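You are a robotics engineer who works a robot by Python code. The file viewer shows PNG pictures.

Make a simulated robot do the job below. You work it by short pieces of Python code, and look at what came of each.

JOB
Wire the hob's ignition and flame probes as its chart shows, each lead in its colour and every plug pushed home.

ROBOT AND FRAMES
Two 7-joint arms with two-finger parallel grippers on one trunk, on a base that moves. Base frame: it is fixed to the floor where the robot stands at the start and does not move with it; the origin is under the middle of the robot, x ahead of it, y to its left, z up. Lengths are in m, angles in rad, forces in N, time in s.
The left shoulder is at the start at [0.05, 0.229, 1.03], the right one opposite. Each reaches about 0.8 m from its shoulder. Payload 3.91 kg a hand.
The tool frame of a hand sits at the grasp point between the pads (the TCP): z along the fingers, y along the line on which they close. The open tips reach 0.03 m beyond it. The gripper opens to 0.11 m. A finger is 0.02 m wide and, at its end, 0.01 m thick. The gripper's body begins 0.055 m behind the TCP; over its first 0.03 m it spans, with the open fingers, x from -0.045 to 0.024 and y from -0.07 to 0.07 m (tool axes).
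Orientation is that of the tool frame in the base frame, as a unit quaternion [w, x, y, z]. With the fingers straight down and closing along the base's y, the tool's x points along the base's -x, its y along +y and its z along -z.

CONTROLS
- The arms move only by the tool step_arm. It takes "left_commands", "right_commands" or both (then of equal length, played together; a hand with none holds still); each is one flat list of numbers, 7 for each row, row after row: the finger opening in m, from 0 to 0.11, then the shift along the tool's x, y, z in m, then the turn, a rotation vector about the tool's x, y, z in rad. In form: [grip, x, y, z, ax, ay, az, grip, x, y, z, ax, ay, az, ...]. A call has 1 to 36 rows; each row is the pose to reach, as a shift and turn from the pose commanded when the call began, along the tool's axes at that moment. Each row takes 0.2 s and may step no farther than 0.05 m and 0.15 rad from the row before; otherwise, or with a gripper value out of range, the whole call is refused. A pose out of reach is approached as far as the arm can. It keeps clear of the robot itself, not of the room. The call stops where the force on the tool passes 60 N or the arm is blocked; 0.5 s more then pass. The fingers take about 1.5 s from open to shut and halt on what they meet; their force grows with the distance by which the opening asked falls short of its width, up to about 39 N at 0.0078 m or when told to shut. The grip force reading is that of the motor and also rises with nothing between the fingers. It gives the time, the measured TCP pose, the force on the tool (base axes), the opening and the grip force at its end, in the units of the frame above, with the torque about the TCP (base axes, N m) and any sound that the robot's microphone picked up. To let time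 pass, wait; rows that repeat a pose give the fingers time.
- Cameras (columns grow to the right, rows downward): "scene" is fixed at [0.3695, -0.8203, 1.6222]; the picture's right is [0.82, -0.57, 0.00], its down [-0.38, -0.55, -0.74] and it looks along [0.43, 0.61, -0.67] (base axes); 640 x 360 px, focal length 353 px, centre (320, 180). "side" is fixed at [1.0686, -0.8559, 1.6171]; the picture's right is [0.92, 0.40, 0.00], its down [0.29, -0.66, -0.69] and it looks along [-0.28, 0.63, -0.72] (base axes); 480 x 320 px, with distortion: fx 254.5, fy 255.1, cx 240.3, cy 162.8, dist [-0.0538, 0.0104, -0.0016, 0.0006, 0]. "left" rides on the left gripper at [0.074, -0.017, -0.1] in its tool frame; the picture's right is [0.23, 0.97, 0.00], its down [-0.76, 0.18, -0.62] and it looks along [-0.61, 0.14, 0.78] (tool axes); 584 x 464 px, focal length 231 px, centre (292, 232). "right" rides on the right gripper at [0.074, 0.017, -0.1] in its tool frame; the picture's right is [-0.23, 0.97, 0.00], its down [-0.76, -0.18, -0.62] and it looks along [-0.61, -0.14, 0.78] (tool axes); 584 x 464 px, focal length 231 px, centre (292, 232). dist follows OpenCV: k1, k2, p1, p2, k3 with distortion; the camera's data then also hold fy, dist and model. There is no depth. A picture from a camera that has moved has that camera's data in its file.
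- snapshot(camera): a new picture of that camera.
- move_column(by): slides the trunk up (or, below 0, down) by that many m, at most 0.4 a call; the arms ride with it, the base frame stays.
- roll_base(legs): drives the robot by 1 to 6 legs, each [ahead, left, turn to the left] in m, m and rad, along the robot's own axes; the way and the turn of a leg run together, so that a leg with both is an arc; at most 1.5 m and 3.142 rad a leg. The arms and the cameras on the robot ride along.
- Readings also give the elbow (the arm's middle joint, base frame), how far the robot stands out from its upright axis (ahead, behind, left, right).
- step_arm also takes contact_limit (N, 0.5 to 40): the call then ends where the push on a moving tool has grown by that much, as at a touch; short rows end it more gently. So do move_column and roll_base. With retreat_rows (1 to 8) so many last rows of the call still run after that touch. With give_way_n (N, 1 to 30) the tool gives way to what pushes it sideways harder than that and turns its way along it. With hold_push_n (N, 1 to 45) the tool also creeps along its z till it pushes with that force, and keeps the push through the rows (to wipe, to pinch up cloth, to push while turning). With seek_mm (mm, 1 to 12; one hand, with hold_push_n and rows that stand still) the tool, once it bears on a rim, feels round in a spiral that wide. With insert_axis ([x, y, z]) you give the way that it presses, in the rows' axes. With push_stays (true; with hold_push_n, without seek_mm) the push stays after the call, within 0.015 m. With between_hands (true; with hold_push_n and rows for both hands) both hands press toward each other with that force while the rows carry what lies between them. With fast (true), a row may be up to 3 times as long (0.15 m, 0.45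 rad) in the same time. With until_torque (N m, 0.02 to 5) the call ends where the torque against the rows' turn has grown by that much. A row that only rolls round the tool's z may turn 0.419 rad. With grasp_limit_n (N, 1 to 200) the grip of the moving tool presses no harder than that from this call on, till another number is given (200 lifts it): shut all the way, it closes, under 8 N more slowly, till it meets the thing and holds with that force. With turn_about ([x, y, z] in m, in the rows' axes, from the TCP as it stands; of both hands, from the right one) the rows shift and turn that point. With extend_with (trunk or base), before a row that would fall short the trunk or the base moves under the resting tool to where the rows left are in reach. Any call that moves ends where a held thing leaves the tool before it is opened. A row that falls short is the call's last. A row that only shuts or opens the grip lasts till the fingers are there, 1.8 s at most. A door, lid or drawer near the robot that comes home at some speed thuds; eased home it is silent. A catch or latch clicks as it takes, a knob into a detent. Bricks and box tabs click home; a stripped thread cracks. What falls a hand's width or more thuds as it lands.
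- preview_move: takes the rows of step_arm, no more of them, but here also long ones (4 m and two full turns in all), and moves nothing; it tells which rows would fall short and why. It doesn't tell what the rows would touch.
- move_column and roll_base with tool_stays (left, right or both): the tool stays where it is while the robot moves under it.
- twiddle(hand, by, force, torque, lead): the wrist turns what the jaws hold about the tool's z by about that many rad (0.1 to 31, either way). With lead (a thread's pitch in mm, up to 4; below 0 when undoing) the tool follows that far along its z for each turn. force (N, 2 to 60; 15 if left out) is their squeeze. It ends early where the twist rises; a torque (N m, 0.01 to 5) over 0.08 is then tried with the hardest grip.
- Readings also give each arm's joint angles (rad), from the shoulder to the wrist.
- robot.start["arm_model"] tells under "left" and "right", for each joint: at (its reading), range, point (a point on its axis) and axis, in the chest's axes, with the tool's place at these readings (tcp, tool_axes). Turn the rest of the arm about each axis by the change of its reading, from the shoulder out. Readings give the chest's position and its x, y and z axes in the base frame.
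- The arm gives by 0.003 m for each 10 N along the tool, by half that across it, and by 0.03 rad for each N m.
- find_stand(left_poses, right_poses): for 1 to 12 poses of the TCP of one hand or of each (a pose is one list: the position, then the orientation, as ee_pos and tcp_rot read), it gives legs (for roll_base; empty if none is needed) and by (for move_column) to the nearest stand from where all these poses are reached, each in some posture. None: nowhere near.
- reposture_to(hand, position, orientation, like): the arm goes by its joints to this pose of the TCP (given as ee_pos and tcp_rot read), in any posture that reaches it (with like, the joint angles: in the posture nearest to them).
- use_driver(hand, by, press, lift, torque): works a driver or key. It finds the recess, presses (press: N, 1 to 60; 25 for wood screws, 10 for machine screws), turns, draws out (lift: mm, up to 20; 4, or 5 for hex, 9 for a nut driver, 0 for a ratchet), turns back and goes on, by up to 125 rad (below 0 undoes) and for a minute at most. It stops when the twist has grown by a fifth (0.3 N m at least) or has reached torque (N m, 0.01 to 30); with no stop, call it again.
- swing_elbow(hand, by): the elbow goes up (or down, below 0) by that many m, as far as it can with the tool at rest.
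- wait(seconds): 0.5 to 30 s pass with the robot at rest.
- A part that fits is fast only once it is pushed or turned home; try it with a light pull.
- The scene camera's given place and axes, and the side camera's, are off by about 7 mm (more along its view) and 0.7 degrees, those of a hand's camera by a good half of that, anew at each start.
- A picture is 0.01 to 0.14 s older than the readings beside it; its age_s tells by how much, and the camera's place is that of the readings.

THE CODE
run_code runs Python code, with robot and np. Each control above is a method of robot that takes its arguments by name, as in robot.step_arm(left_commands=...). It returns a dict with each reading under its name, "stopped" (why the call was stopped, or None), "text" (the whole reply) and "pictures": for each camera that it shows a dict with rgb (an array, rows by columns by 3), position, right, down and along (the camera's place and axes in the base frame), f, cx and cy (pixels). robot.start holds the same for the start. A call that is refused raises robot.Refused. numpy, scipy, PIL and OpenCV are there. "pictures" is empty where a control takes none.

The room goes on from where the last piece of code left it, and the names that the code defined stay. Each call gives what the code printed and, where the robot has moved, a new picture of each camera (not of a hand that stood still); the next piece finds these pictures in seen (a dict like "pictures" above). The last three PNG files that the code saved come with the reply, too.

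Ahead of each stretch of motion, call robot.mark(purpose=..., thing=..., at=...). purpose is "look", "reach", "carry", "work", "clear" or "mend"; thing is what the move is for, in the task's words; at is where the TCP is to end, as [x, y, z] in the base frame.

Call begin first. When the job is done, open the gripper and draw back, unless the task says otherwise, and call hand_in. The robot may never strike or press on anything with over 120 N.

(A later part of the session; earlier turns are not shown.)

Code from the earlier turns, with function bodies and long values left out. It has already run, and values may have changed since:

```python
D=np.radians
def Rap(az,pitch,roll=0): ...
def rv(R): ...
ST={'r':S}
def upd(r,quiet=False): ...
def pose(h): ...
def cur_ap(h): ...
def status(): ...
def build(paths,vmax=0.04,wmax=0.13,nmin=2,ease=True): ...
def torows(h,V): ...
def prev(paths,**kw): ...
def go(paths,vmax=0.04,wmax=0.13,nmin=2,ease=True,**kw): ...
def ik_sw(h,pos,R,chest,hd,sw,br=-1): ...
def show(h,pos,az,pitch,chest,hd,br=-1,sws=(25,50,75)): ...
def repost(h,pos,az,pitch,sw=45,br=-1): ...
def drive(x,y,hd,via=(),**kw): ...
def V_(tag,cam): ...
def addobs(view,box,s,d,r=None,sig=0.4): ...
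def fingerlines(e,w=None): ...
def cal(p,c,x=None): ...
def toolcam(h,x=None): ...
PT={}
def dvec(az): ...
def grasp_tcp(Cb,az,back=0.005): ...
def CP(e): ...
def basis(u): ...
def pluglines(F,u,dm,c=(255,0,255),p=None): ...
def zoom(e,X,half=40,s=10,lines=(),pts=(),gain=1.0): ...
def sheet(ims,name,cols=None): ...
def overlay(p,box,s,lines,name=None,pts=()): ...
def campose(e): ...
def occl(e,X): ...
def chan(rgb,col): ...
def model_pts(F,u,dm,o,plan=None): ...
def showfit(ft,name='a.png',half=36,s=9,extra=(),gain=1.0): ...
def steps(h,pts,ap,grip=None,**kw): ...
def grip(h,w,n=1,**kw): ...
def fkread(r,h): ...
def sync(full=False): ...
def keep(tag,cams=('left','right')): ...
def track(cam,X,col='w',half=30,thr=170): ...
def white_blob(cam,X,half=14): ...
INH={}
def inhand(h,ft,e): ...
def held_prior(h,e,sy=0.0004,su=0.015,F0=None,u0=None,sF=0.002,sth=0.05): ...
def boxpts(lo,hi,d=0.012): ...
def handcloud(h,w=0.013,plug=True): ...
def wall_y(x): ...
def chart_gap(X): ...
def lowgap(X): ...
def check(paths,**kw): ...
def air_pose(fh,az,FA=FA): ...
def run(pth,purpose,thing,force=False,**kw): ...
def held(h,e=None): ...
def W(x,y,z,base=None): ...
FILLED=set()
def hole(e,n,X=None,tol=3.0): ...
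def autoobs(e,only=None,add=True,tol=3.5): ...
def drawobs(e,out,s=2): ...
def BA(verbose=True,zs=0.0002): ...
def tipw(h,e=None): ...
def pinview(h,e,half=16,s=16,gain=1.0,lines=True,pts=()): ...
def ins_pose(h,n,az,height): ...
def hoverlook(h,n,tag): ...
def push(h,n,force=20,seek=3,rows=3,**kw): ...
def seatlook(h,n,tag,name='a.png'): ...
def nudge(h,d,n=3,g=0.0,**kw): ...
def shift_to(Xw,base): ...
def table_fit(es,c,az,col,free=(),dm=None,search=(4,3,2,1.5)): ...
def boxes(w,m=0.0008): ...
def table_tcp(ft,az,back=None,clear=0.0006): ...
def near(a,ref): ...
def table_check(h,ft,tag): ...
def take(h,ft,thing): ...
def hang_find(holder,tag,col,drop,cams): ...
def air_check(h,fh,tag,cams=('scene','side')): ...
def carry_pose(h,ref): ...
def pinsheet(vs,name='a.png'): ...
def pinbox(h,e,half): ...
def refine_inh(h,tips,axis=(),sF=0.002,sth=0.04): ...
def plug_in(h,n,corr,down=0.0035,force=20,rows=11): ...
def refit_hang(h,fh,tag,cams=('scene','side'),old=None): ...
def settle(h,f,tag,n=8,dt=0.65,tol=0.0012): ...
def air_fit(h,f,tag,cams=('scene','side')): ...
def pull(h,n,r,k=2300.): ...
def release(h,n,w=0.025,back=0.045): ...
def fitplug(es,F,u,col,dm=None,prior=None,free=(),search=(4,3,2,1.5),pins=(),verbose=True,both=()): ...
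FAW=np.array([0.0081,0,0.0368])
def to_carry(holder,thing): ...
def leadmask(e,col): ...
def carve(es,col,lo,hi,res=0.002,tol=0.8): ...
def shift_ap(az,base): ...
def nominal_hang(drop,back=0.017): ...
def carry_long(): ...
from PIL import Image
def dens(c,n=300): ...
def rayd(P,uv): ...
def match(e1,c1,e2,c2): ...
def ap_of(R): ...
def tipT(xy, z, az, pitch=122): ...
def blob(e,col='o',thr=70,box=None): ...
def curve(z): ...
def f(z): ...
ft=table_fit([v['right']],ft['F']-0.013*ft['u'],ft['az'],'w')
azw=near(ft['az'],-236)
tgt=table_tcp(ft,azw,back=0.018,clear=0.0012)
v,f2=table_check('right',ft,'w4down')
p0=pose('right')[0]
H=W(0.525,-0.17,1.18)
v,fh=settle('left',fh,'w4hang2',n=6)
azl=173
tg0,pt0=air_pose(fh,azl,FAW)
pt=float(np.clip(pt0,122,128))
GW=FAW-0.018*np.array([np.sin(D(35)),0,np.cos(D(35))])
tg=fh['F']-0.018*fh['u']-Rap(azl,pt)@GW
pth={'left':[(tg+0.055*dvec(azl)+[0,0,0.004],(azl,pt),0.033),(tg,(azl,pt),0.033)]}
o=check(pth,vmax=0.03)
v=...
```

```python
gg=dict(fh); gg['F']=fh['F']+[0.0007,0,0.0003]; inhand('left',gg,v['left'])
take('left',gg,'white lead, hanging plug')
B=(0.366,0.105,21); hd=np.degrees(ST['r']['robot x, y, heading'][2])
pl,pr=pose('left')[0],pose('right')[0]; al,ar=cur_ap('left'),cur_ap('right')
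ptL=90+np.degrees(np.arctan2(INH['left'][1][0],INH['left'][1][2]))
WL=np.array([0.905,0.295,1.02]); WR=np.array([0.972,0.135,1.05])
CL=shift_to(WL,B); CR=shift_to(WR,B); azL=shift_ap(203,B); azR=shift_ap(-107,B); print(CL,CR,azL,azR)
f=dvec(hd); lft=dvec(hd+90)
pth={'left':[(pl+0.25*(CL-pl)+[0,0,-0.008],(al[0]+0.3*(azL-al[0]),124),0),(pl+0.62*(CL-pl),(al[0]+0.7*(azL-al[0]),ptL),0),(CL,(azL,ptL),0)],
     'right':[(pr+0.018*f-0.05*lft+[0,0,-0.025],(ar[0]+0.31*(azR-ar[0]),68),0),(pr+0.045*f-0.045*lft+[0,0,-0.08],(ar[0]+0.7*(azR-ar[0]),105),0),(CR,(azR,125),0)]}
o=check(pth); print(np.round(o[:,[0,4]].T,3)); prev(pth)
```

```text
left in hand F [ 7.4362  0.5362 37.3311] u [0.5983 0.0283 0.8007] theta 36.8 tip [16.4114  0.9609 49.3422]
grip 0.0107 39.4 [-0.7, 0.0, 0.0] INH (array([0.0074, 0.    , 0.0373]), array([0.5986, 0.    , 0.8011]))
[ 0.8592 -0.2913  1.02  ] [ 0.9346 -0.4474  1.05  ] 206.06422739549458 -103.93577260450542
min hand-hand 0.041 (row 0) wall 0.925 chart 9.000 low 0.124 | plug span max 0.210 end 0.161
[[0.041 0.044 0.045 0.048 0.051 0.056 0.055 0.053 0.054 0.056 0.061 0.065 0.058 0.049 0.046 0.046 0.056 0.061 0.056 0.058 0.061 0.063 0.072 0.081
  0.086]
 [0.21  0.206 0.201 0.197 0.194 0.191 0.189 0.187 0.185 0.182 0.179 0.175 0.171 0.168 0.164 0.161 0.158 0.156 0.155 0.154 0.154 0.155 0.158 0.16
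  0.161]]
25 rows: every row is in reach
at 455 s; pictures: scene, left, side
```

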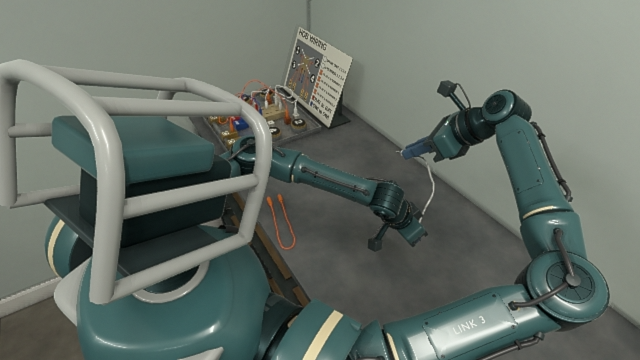

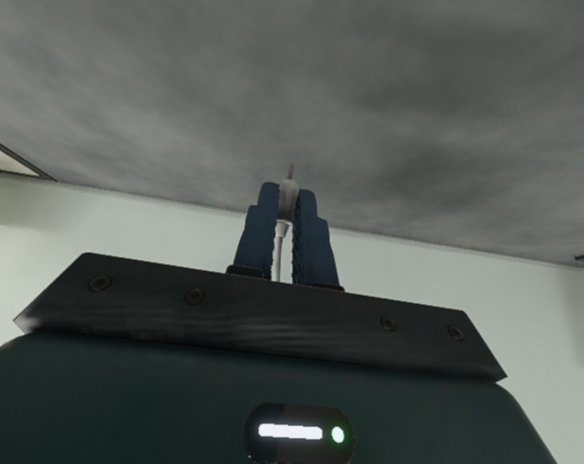

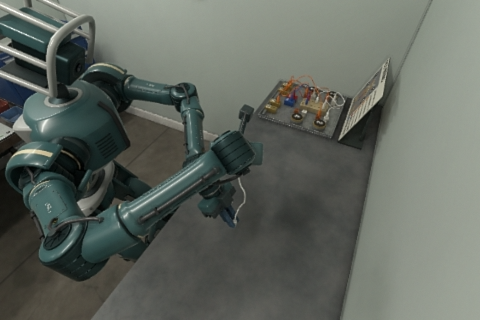

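```python
r=run(pth,'carry','white lead to burner 4 and spark unit socket 4')
VC=keep('w4carry',('left','right'))
B=(0.363,0.102,21)
if r is not None and not r['stopped']:
    robot.mark(purpose='carry',thing='white lead to burner 4 and spark unit socket 4',at=list(map(float,WL)))
    r=drive(*B); print(r['stopped']); sync(); status()
    v=keep('w4board',('left','right','scene','side'))
    for c in ('left','right'): autoobs(v[c],add=False)
    pinsheet([VC,v])
```

```text
min hand-hand 0.041 (row 0) wall 0.925 chart 9.000 low 0.124 | plug span max 0.210 end 0.161
25 rows: every row is in reach
left [ 0.8598 -0.2911  1.019 ] ap [206.2 126.7   0.3] w 0.0107 gf 39.3 F [0.0, -0.5, 0.1] q [ 1.75  0.17 -1.71  1.48  1.13 -1.35  1.42] elb [ 0.552 -0.126  1.194]
right [ 0.9359 -0.4486  1.0501] ap [-103.6  124.9   -0.1] w 0.0104 gf 39.2 F [-0.3, -1.3, -0.5] q [ 1.7   0.86 -1.56  1.54  1.8  -1.1  -0.26] elb [ 0.757 -0.811  1.169]
t 460.6 base [0.3311, -0.5099, 0.42] chest [0.3334, -0.5089, 1.1405] out [0.612, 0.295, 0.32, 0.514]
drove [[0.264, 0.553, -0.053]] -> [0.3692, 0.107, 0.362] in 5.4 s
None
left [0.9043 0.2911 1.0189] ap [202.6 126.6   0.2] w 0.0107 gf 38.9 F [-0.1, 0.4, 0.3] q [ 1.75  0.17 -1.71  1.48  1.13 -1.35  1.42] elb [0.603 0.476 1.194]
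right [0.9709 0.1289 1.0499] ap [-107.2  124.8   -0.2] w 0.0104 gf 39.2 F [0.4, 0.5, 0.1] q [ 1.7   0.86 -1.56  1.54  1.8  -1.1  -0.25] elb [ 0.776 -0.224  1.172]
t 466.0 base [0.3692, 0.107, 0.362] chest [0.3655, 0.1056, 1.1391] out [0.612, 0.295, 0.32, 0.514]
left w4board {'E4': ([-0.9, -0.1], 136), 'S4': ([-1.0, -0.3], 83)}
right w4board {'E4': ([-0.8, -0.8], 166), 'T4': ([-0.7, -0.9], 85), 'S4': ([-0.6, -0.9], 109)}
at 466 s; pictures: scene, right, left, side, a.png
```

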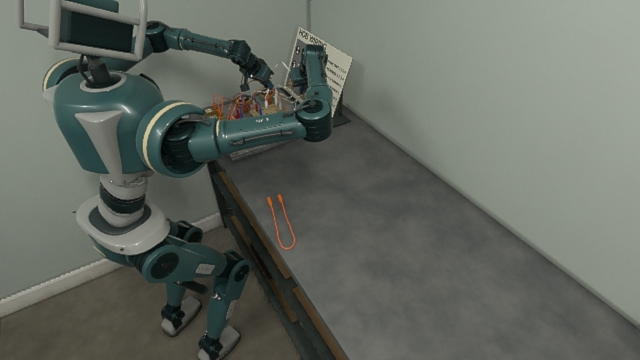

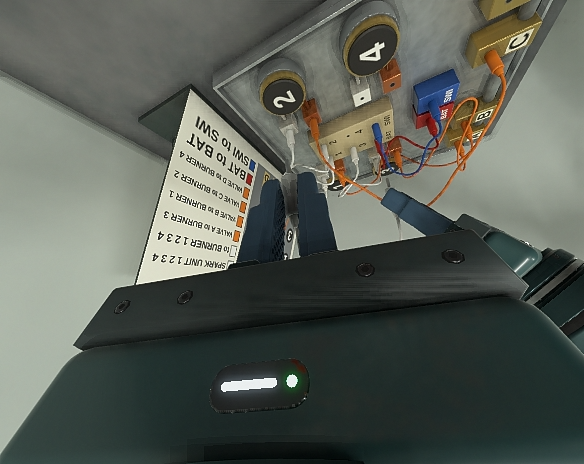

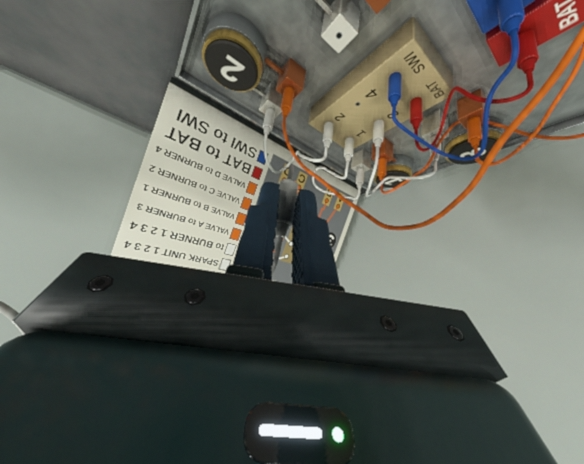

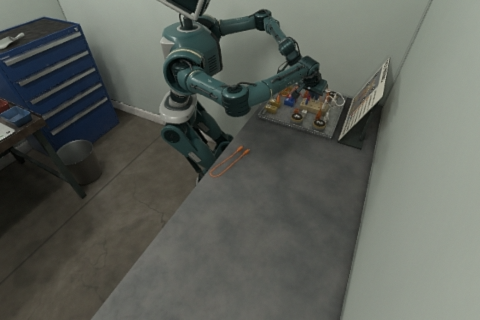

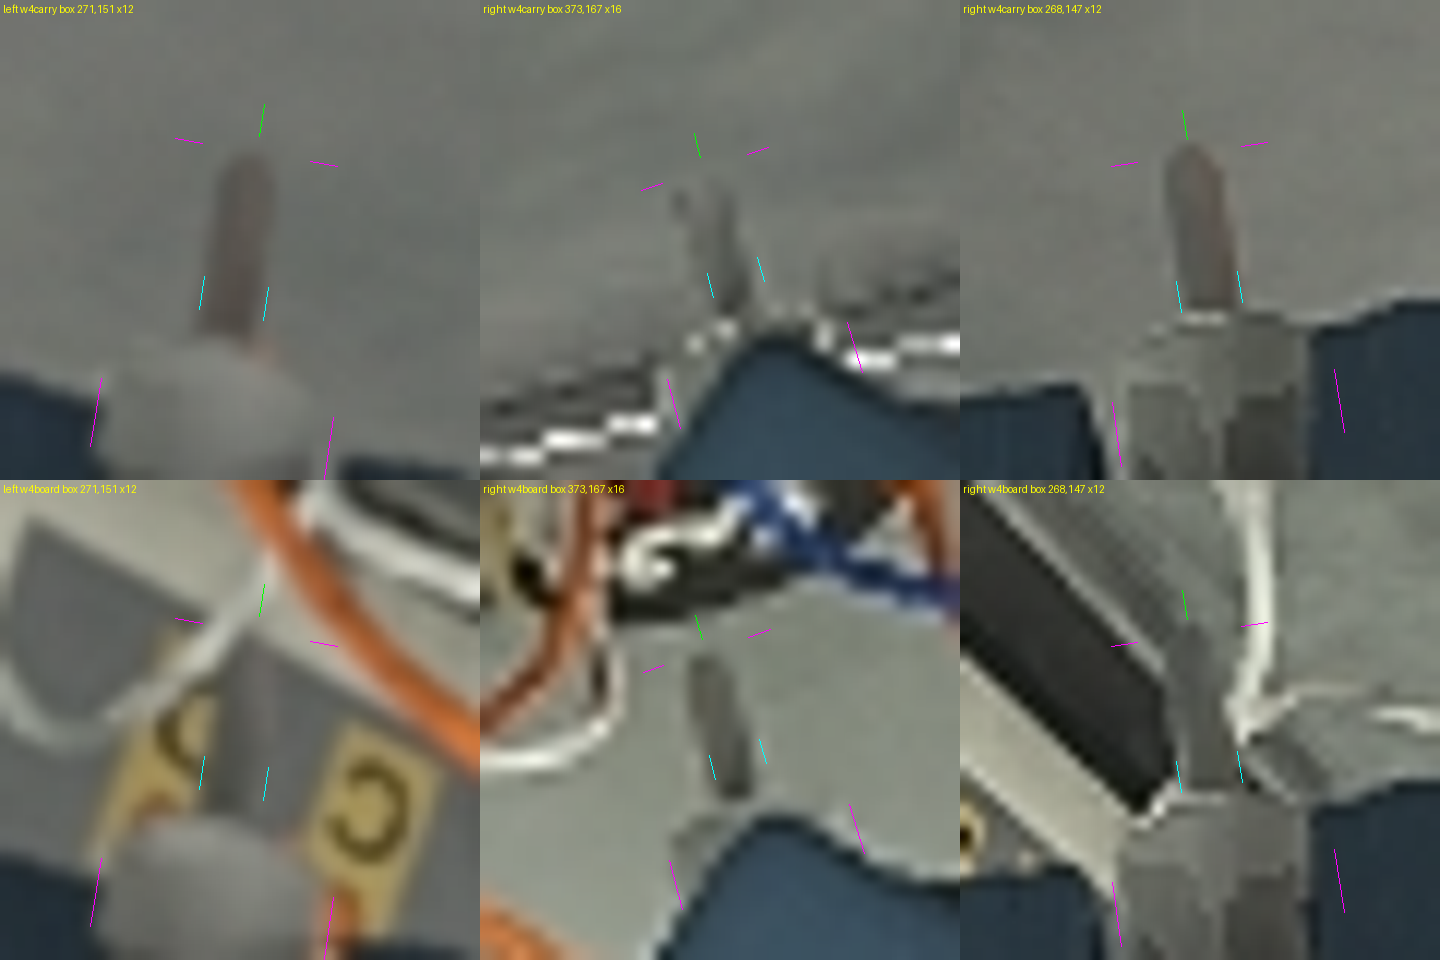

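```python
refine_inh('left',[(VC['left'],(291.8,163.6)),(v['right'],(386.75,177.7))],[(v['right'],(388.9,186.4))]); refine_inh('right',[(VC['right'],(286.9,158.8))])
pL,aL=ins_pose('left','E4',203,0.006); print(pL,aL)
r0=pose('right')[0]; RW=np.array([0.982,0.158,0.955])
pth={'left':[(pL+[-0.002,-0.008,0.045],aL,0),(pL,aL,0)],'right':[(r0+0.68*(RW-r0),(-107,125),0),(RW,(-107,125),0)]}
r=run(pth,'carry','white plug to the electrode of burner 4',vmax=0.025)
v=hoverlook('left','E4','E4hover')
```

```text
left shift mm [-0.29 -0.25  0.56] deg 0.3 tip [16.2 -0.3 49.9] res [ 0.6  0.2 -0.3 -0.1  0.3]
right shift mm [0.65 0.01 0.28] deg 0.1 tip [12.7  0.  51.3] res [-0.  0.]
[0.9068 0.3178 0.8799] (203, np.float64(127.02171603592353))
min hand-hand 0.089 (row 0) wall 0.312 chart 0.194 low 0.006 | plug span max 0.178 end 0.178
8 rows: every row is in reach
left [0.9076 0.3168 0.8793] ap [203.  127.1  -0.1] w 0.0107 gf 39.0 F [0.2, 0.3, 0.4] q [ 1.52  0.18 -1.85  1.43  0.88 -1.17  1.53] elb [0.606 0.485 1.119]
right [0.9834 0.1593 0.9554] ap [-107.2  124.8   -0.2] w 0.0104 gf 39.7 F [-0.4, 0.4, 0.0] q [ 1.54  0.77 -1.61  1.46  1.71 -0.92 -0.28] elb [ 0.787 -0.194  1.13 ]
t 467.9 base [0.3692, 0.1072, 0.362] chest [0.3655, 0.1074, 1.1414] out [0.633, 0.295, 0.332, 0.493]
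left E4hover {'E4': ([0.5, -0.5], 111), 'T4': ([0.6, -0.4], 84), 'S4': ([0.6, -0.4], 49)}
   left tip minus hole (mm) [0.51 0.31 6.54]
right E4hover {'E4': ([-0.1, 0.3], 129), 'T4': ([-0.3, 0.4], 74), 'S4': ([-0.2, 0.4], 73)}
   right tip minus hole (mm) [ 1.11 -0.49  6.54]
  model: tip minus hole [ 1.01 -0.19  6.54] axis [ 0.0011  0.0021 -1.    ]
at 468 s; pictures: scene, right, left, side, a.png
```

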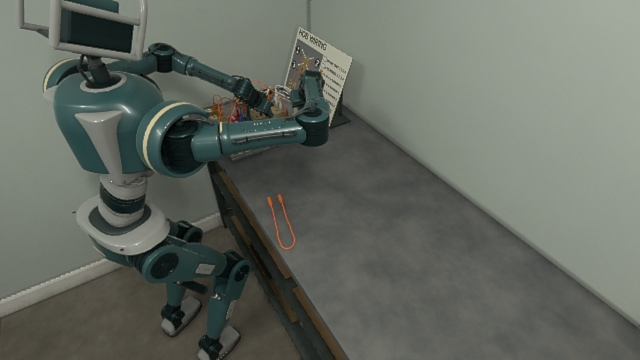

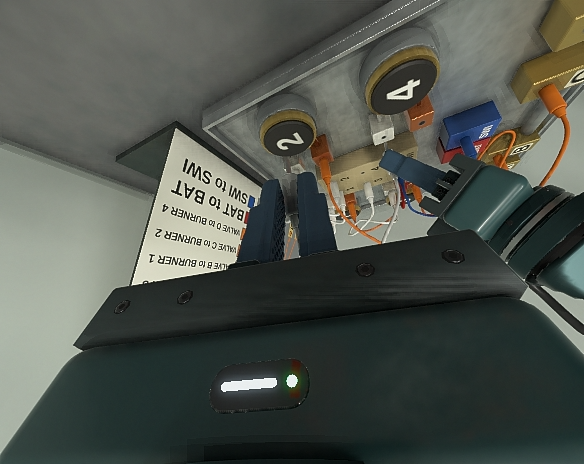

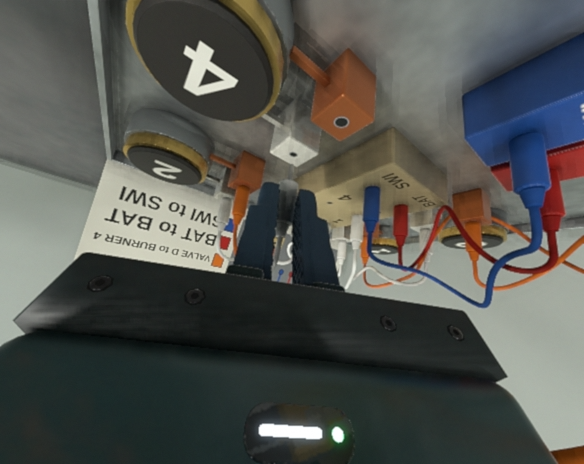

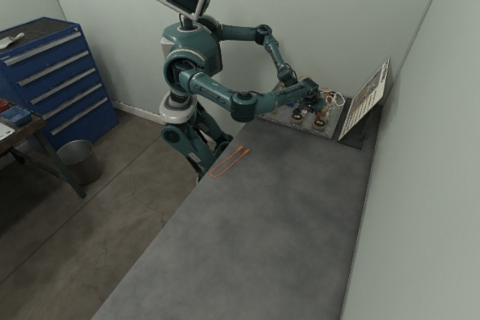

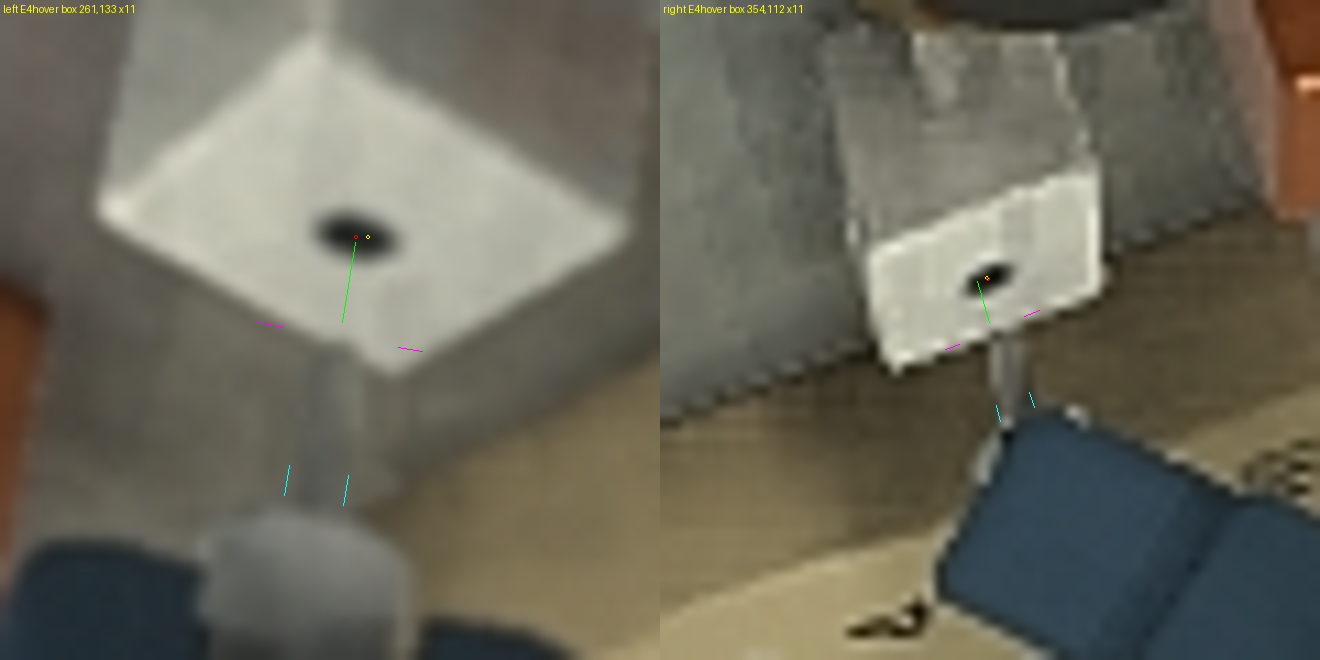

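```python
ok=plug_in('left','E4',[-0.55,-0.25],down=0.004,rows=12); print(ok)
if ok: FILLED.add('E4')
v=seatlook('left','E4','E4in')
```

```text
time: 471.1
left_ee_pos: [0.9066, 0.317, 0.8583]
left_contact_force: [-4.7, 2.6, 18.8]
left_mean force: [-2.66, 1.25, 12.38]
left_ft_torque: [0.17, -0.06, 0.05]
left_gripper_width: 0.0107
left_grip_force: 39.2
left joints allow a turn about the tool's z of: [4.887, -2.443]
heard: snap
stops so far: 1
face minus socket (mm) [ 0.3  -0.11  0.58]
nudge [0, 0, 0.009478260869565217] F [0.0, 0.5, 3.3] mean None pos [0.907, 0.3172, 0.8585] []
nudge [0, 0, 0.0027391304347826086] F [0.1, 0.4, -1.9] mean [0.64, 0.5, -2.1] pos [0.9058, 0.3166, 0.8585] []
pull -1.9 rise 0.0002 HOLDS
True
at 472 s; pictures: scene, left, side, a.png
```

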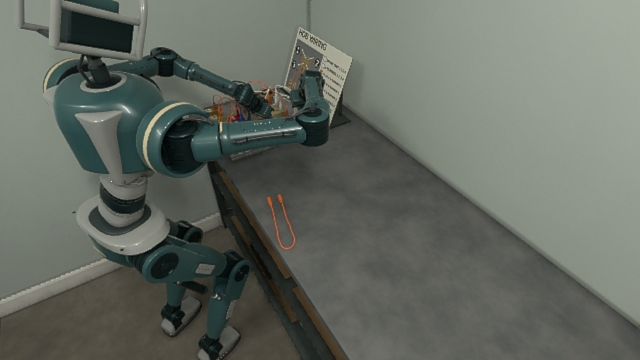

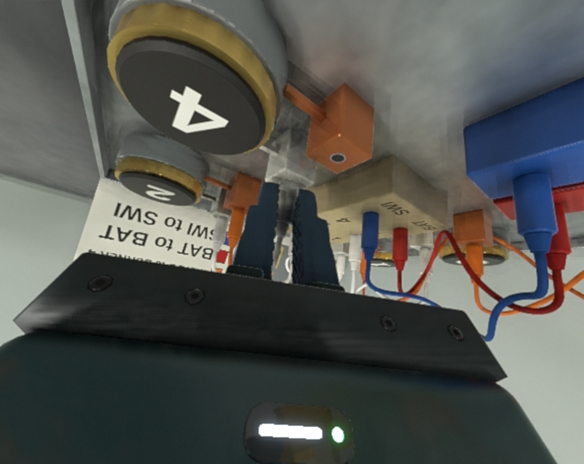

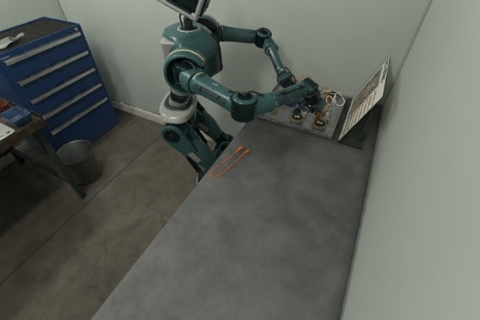

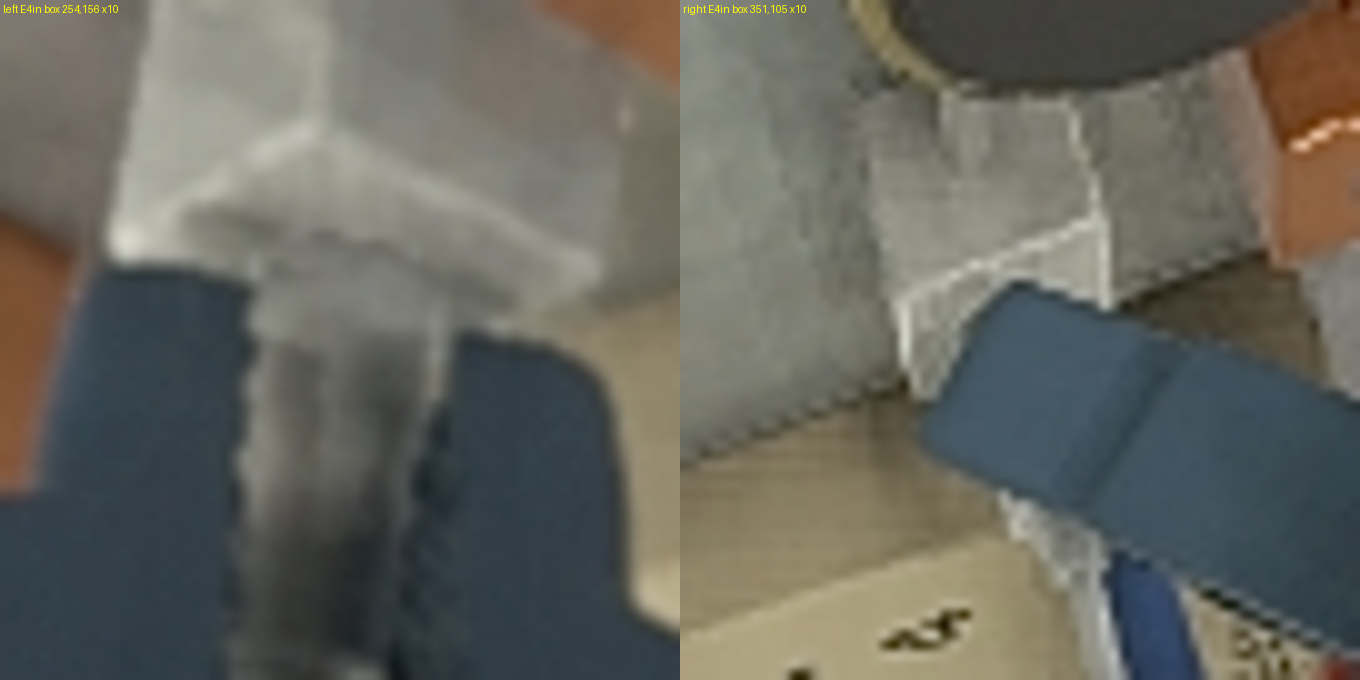

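```python
b=release('left','E4')
aL=cur_ap('left'); r0=pose('right')[0]
pR,aR=ins_pose('right','S4',-104,0.006); print(pR,aR)
show('right',pR,*aR,ST['r']['chest position'],20.7)
LW=np.array([0.765,0.295,1.03])
pth={'right':[(r0+[0.0,0.003,0.0],None,0),(np.array([0.978,0.185,0.95]),aR,0),(np.array([0.962,0.27,0.922]),aR,0),(pR+[-0.001,-0.018,0.026],aR,0),(pR+[0,-0.001,0.011],aR,0),(pR,aR,0)],
     'left':[(b,aL[:2],0.025),(np.array([0.825,0.29,0.965]),(200,120),0.027),(LW,(196,113),0.027),(None,None,None),(None,None,None),(None,None,None)]}
o=check(pth,vmax=0.025); r=prev(pth,vmax=0.025)
if o[:,0].min()>0.04 and 'every row' in r['text']:
    r=run(pth,'carry','white plug to spark unit socket 4',vmax=0.025)
    v=hoverlook('right','S4','S4hover')
```

```text
opened 0.0248 [0.6, -0.5, -0.6]
[0.9575 0.3746 0.8796] (-104, np.float64(125.20541894779535))
right [0.9575 0.3746 0.8796] -104 125.20541894779535 L=0.574 sw 25 err 0.000 [ 1.02 -0.11 -0.58  0.83  0.71 -1.22 -0.48] [0.73 0.05 0.99]
right [0.9575 0.3746 0.8796] -104 125.20541894779535 L=0.574 sw 50 err 0.000 [ 1.14  0.02 -0.97  0.83  1.06 -1.08 -0.36] [0.76 0.02 1.02]
right [0.9575 0.3746 0.8796] -104 125.20541894779535 L=0.574 sw 75 err 0.000 [ 1.3   0.08 -1.38  0.83  1.43 -0.91 -0.29] [0.78 0.01 1.06]
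min hand-hand 0.082 (row 16) wall 0.270 chart 0.184 low 0.005 | plug span max 0.249 end 0.249
17 rows: every row is in reach
min hand-hand 0.082 (row 16) wall 0.270 chart 0.184 low 0.005 | plug span max 0.249 end 0.249
17 rows: every row is in reach
left [0.7646 0.294  1.0289] ap [196.  113.2  -0.1] w 0.0274 gf 0.2 F [-0.4, -0.7, -0.7] q [ 1.78  0.43 -1.58  1.96  1.37 -1.52  1.46] elb [0.562 0.542 1.199]
right [0.9554 0.3738 0.8797] ap [-103.8  125.5    0.2] w 0.0104 gf 39.6 F [-0.4, -0.5, 0.1] q [ 1.39  0.09 -1.62  0.83  1.65 -0.8  -0.3 ] elb [0.781 0.007 1.083]
t 477.0 base [0.3692, 0.1072, 0.362] chest [0.3653, 0.1071, 1.1405] out [0.686, 0.295, 0.392, 0.301]
right S4hover {'S4': ([-0.5, 0.4], 74)}
   right tip minus hole (mm) [-0.83 -0.73  5.92]
left S4hover {'T4': ([-0.6, -0.1], 40), 'S4': ([-0.7, 0.0], 22), 'D': ([-0.4, 0.2], 66)}
   left tip minus hole (mm) [-0.63 -0.33  5.92]
  model: tip minus hole [-1.33 -0.33  5.92] axis [ 0.0049  0.0055 -1.    ]
at 477 s; pictures: scene, right, left, side, a.png
```

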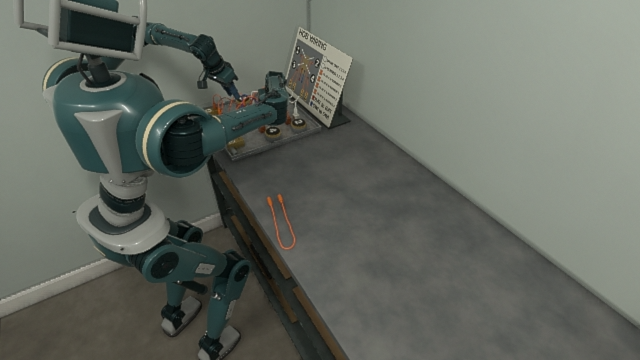

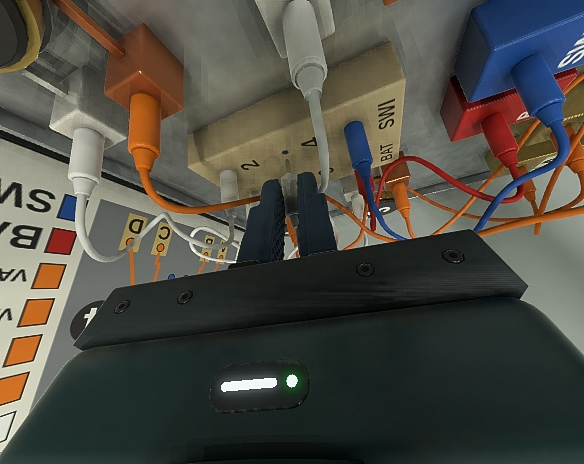

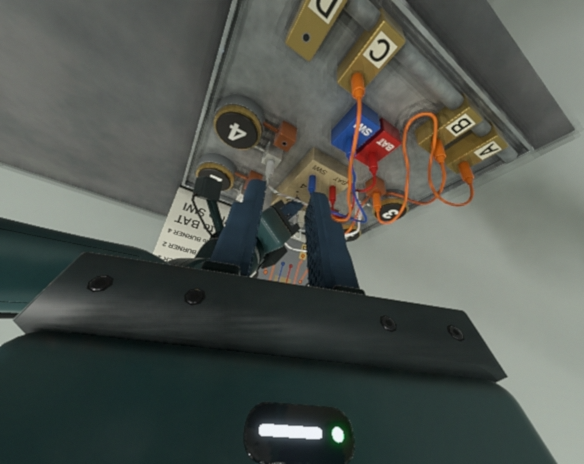

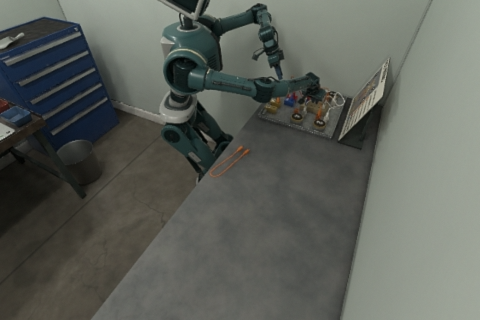

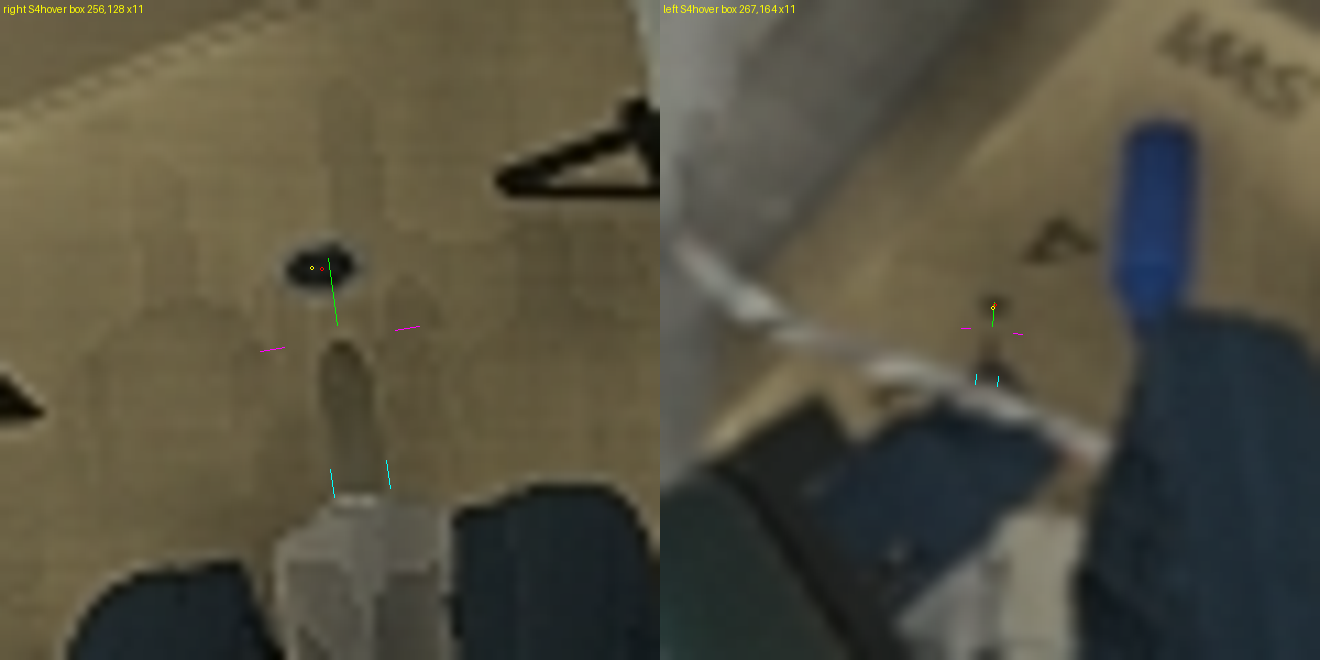

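```python
ok=plug_in('right','S4',[0.75,0.55],down=0.003,rows=13); print(ok)
if ok: FILLED.add('S4')
v=seatlook('right','S4','S4in')
```

```text
time: 480.4
right_ee_pos: [0.957, 0.3733, 0.8596]
right_contact_force: [-2.7, -5.4, 19.5]
right_mean force: [-1.59, -3.99, 12.52]
right_ft_torque: [0.1, 0.08, 0.02]
right_gripper_width: 0.0104
right_grip_force: 39.2
right joints allow a turn about the tool's z of: [3.316, -2.618]
heard: snap
stops so far: 1
face minus socket (mm) [-0.05 -0.46  1.02]
nudge [0, 0, 0.009782608695652175] F [-0.1, -1.6, 4.3] mean None pos [0.9571, 0.3737, 0.8598] []
nudge [0, 0, 0.003173913043478261] F [2.1, -0.6, -2.0] mean [1.73, -0.42, -1.1] pos [0.9578, 0.3736, 0.8585] []
pull -2.0 rise -0.0011 HOLDS
True
at 482 s; pictures: scene, right, side, a.png
```

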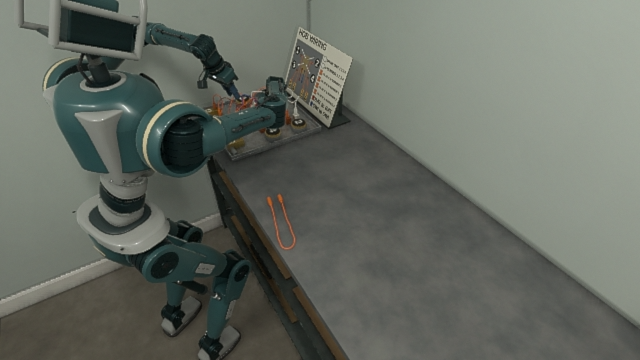

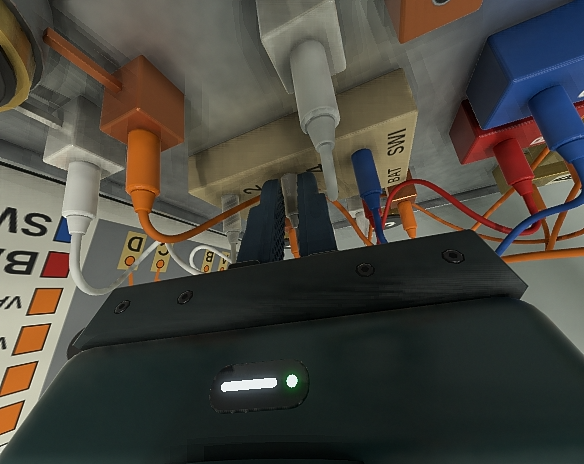

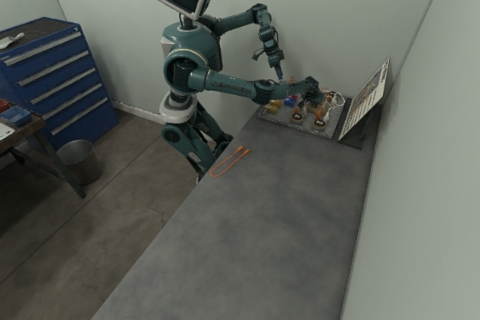

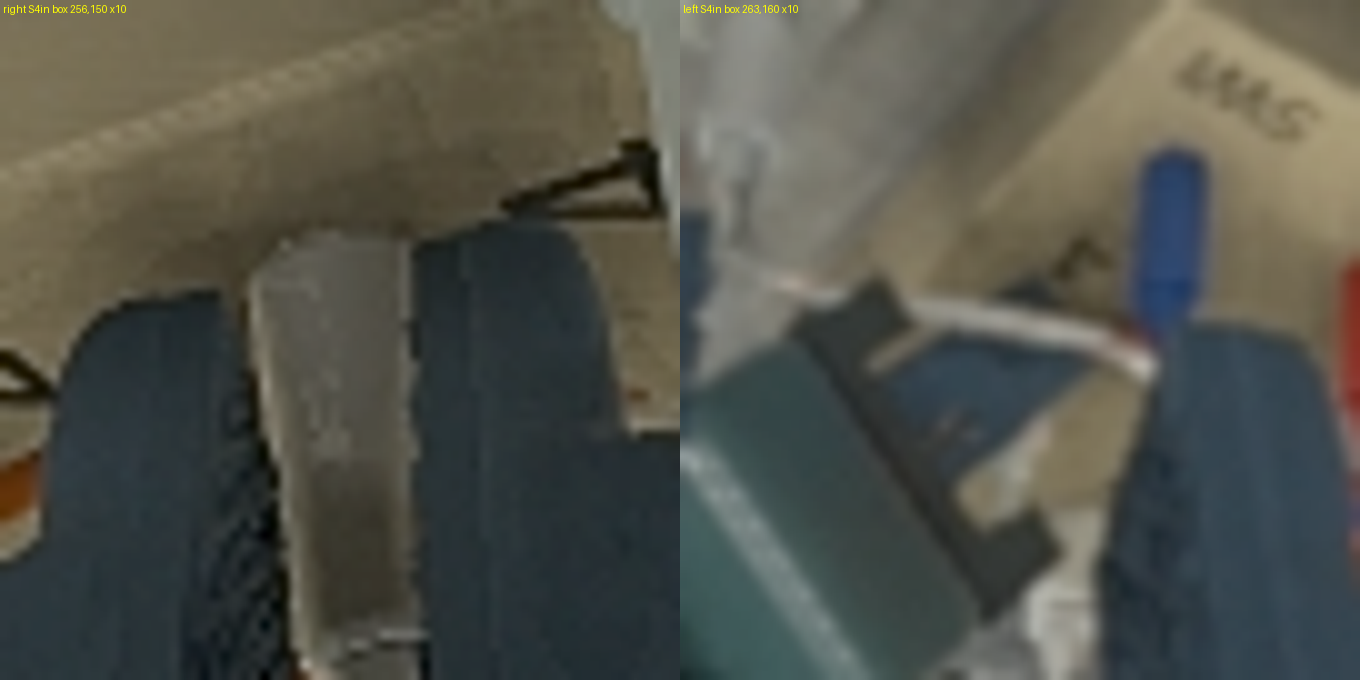

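```python
vs=keep('S4in2',('scene','side'))
ft=table_fit([V_('bair','right'),V_('rdown','right'),vs['scene'],vs['side']],PT['o2b'],77,'o',search=(5,4,3,2,1.5)); showfit(ft,'a.png',26,7)
print(PT['o2b'],ft['F']-0.0135*ft['u'])
azo=near(ft['az'],-283); tgt=table_tcp(ft,azo,back=0.0185,clear=0.0015); print(tgt,azo)
ch=ST['r']['chest position']
show('right',tgt,azo,35,ch,20.7); show('right',np.array([0.755,-0.05,1.10]),-275,30,ch,20.7); show('right',np.array([0.785,-0.02,1.25]),-268,24,ch,20.7); show('right',np.array([0.872,0.035,1.335]),-260,20,ch,20.7)
p,R=pose('right'); b=p-0.06*R[:,2]; aR=cur_ap('right')
pth={'right':[(b,aR[:2],0.022),(b+[-0.004,-0.05,0.045],(-108,123),0.025),(np.array([0.905,0.12,1.0]),(-150,100),0.027),(np.array([0.82,-0.02,0.965]),(-222,66),0.027),(tgt+[0.012,0.0,0.085],(azo+9,39),0.027),(tgt+[0,0,0.03],(azo,35),0.027)]}
o=check(pth); r=prev(pth)
```

```text
fit F [ 0.7484 -0.042   0.7861] u [ 0.2852  0.9585 -0.0037] n [40, 42, 42, 42] rms 0.36 sd mm [0.13 0.1  0.11] deg [0.4 0.3] {}
az 73.42804446616407
[ 0.7446 -0.0558  0.7872] [ 0.7445 -0.0549  0.7862]
[ 0.7383 -0.0757  0.8072] -286.57195553383593
right [ 0.7383 -0.0757  0.8072] -286.57195553383593 35 L=0.330 sw 25 err 0.000 [-0.4   0.08  0.71  2.13  1.29 -1.65  1.86] [ 0.41 -0.16  0.85]
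right [ 0.7383 -0.0757  0.8072] -286.57195553383593 35 L=0.330 sw 50 err 0.000 [-0.63  0.39  0.54  2.13  1.48 -1.27  1.93] [ 0.4  -0.26  0.9 ]
right [ 0.7383 -0.0757  0.8072] -286.57195553383593 35 L=0.330 sw 75 err 0.000 [-0.83  0.72  0.42  2.13  1.69 -0.89  1.92] [ 0.42 -0.34  0.97]
right [ 0.755 -0.05   1.1  ] -275 30 L=0.282 sw 25 err 0.000 [ 0.16  0.76  0.71  2.32  1.95 -1.77  2.8 ] [ 0.62 -0.28  0.93]
right [ 0.755 -0.05   1.1  ] -275 30 L=0.282 sw 50 err 0.000 [-0.29  1.04  0.87  2.32  2.11 -1.41  2.62] [ 0.56 -0.36  1.  ]
right [ 0.755 -0.05   1.1  ] -275 30 L=0.282 sw 75 err 0.000 [-1.15  1.21  1.47  2.32  2.36 -1.09  2.35] [ 0.52 -0.4   1.1 ]
right [ 0.785 -0.02   1.25 ] -268 24 L=0.366 sw 25 err 0.000 [ 0.89  0.97  0.19  1.99  2.12 -1.66  2.96] [ 0.72 -0.28  1.05]
right [ 0.785 -0.02   1.25 ] -268 24 L=0.366 sw 50 err 0.000 [ 0.8   1.33  0.02  1.99  2.37 -1.37  2.72] [ 0.66 -0.35  1.1 ]
right [ 0.785 -0.02   1.25 ] -268 24 L=0.366 sw 75 err 0.000 [ 0.5   1.69  0.08  1.99  2.7  -1.16  2.41] [ 0.6  -0.38  1.18]
right [0.872 0.035 1.335] -260 20 L=0.487 sw 25 err 0.000 [ 1.45  0.76 -0.28  1.43  2.06 -1.72  2.75] [ 0.78 -0.2   1.13]
right [0.872 0.035 1.335] -260 20 L=0.487 sw 50 err 0.000 [ 1.68  1.   -0.8   1.43  2.38 -1.48  2.57] [ 0.75 -0.26  1.17]
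right [0.872 0.035 1.335] -260 20 L=0.487 sw 75 err 0.000 [ 2.21  1.11 -1.6   1.43  2.75 -1.33  2.33] [ 0.71 -0.3   1.23]
min hand-hand 0.078 (row 0) wall 0.277 chart 0.185 low -0.004 | plug span max 0.433 end 0.433
33 rows: every row is in reach
at 482 s; pictures: scene, side, a.png
```

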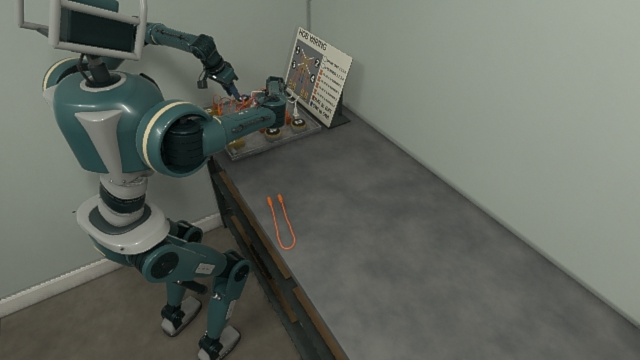

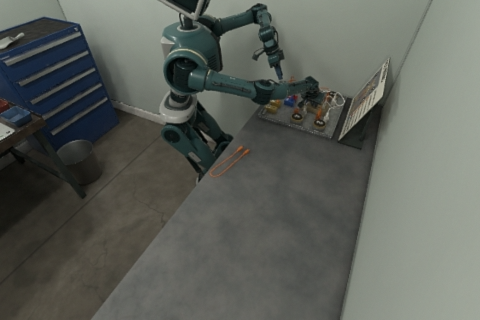

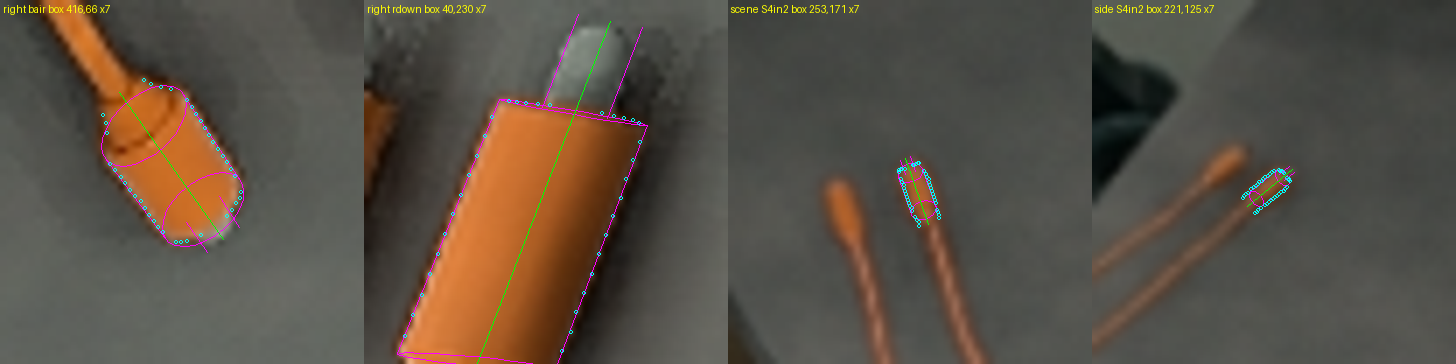

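```python
b=release('right','S4',w=0.022,back=0.06); aR=cur_ap('right')
r=run({'right':[(b,aR[:2],0.022),(b+[-0.006,-0.05,0.05],(-108,123),0.025)]},'clear','plug in spark unit socket 4',vmax=0.03)
v=keep('S4out',('left','right','scene','side'))
Image.fromarray(v['right']['p']['rgb'][:300]).resize((1168,600),Image.BICUBIC).save('a.png')
```

```text
opened 0.0217 [1.0, -0.2, 1.3]
min hand-hand 0.076 (row 4) wall 0.274 chart 0.183 low 0.010 | plug span max 0.253 end 0.179
7 rows: every row is in reach
left [0.7649 0.293  1.0287] ap [196. 113.  -0.] w 0.0274 gf 0.0 F [0.8, -0.2, -0.5] q [ 1.78  0.43 -1.58  1.96  1.38 -1.52  1.46] elb [0.559 0.543 1.198]
right [0.9412 0.291  0.9582] ap [-108.1  122.7   -0.2] w 0.0245 gf 0.0 F [-0.4, -0.4, 0.0] q [ 1.56  0.42 -1.63  1.33  1.57 -0.94  0.02] elb [ 0.806 -0.085  1.135]
t 484.7 base [0.3692, 0.1073, 0.362] chest [0.3657, 0.1066, 1.141] out [0.642, 0.295, 0.392, 0.401]
at 485 s; pictures: scene, right, side, a.png
```

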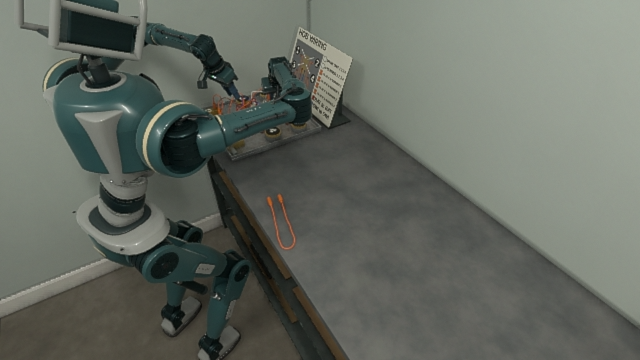

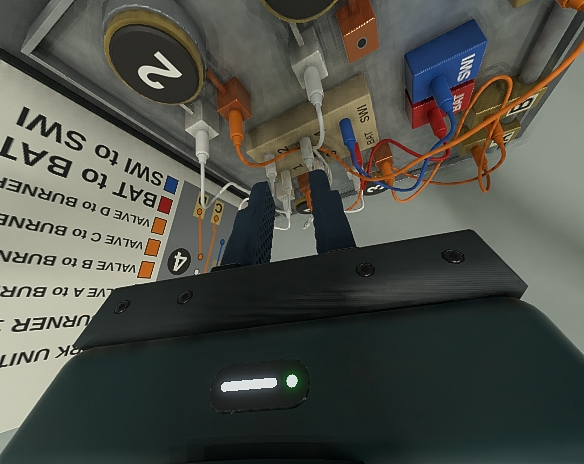

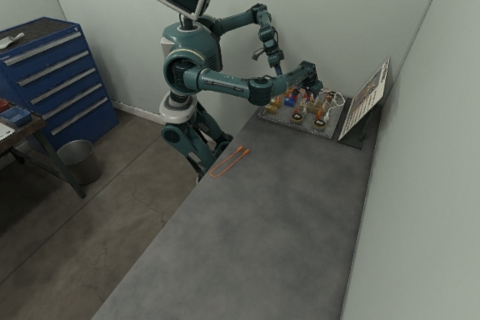

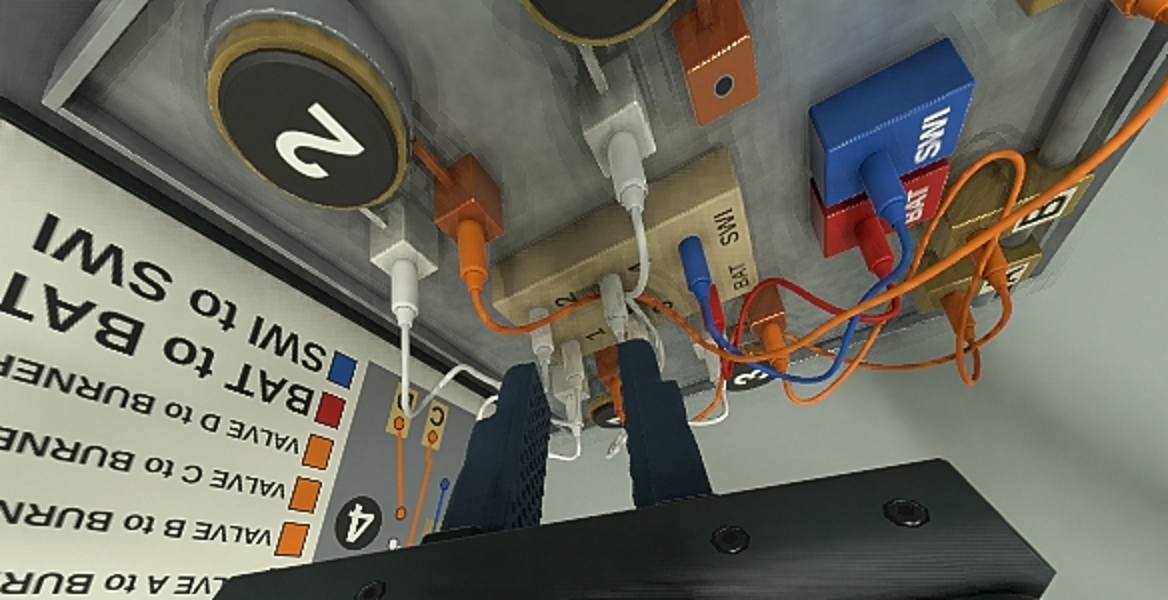

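```python
pth={'right':[(np.array([0.905,0.12,1.0]),(-150,100),0.027),(np.array([0.82,-0.02,0.965]),(-222,66),0.027),(tgt+[0.012,0.0,0.085],(azo+9,39),0.027),(tgt+[0,0,0.03],(azo,35),0.027)]}
r=run(pth,'reach','orange lead for valve D, first plug')
if r is not None and not r['stopped']:
    v=keep('o2pre'); ft=table_fit([v['right']],ft['F']-0.0135*ft['u'],ft['az'],'o'); t2=table_tcp(ft,azo,back=0.0185,clear=0.0012); print(t2,t2-tgt)
    if np.linalg.norm(t2-tgt)<0.004:
        r=run({'right':[(t2,(azo,35),0.027)]},'reach','orange lead for valve D, first plug',vmax=0.02)
        v,f2=table_check('right',ft,'o2down')
```

```text
min hand-hand 0.078 (row 0) wall 0.334 chart 0.228 low 0.031 | plug span max 0.433 end 0.433
29 rows: every row is in reach
  off target right [ 0.0022 -0.     -0.0033] 0.007
left [0.7648 0.2929 1.0287] ap [196. 113.  -0.] w 0.0274 gf 0.0 F [0.2, -0.4, -0.2] q [ 1.79  0.43 -1.59  1.96  1.39 -1.52  1.46] elb [0.559 0.539 1.202]
right [ 0.7405 -0.0757  0.8339] ap [-286.6   34.8   -0.3] w 0.0268 gf 0.0 F [0.1, 0.5, 0.2] q [ 1.7   1.9  -2.46  2.2   2.36 -0.37  1.55] elb [ 0.516 -0.4    1.113]
t 490.9 base [0.3692, 0.1072, 0.362] chest [0.3662, 0.1066, 1.1376] out [0.462, 0.295, 0.392, 0.593]
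fit F [ 0.7488 -0.0428  0.7863] u [0.2883 0.9575 0.0014] n [41] rms 0.15 sd mm [0.1  0.22 0.39] deg [0.3 0.6] {}
az 73.24569262643689
[ 0.7387 -0.0766  0.8069] [ 0.0004 -0.0009 -0.0003]
min hand-hand 0.332 (row 0) wall 0.334 chart 0.428 low 0.000 | plug span max 0.449 end 0.449
4 rows: every row is in reach
left [0.7649 0.2929 1.0285] ap [196.1 112.8  -0.1] w 0.0274 gf 0.0 F [-0.5, 0.6, 0.5] q [ 1.79  0.43 -1.59  1.96  1.38 -1.51  1.46] elb [0.56  0.543 1.202]
right [ 0.7379 -0.0763  0.8054] ap [-286.5   35.2   -0. ] w 0.0268 gf 0.0 F [0.2, 0.7, -0.5] q [ 1.69  1.79 -2.58  2.13  2.75 -0.29  1.14] elb [ 0.551 -0.395  1.118]
t 492.1 base [0.3692, 0.1072, 0.362] chest [0.3652, 0.1065, 1.141] out [0.462, 0.295, 0.392, 0.599]
fit F [ 0.7482 -0.043   0.786 ] u [0.2854 0.9584 0.0038] n [42] rms 0.21 sd mm [0.1  0.4  0.64] deg [0.3 0.6] {}
az 73.41878722038399
right in hand F [ 4.0205  0.2126 40.2381] u [0.5783 0.0019 0.8158] theta 35.3 tip [10.0928  0.2326 48.8041]
s 35.3 t -19.8 corner z 0.780412900635518
at 492 s; pictures: scene, right, side, a.png
```

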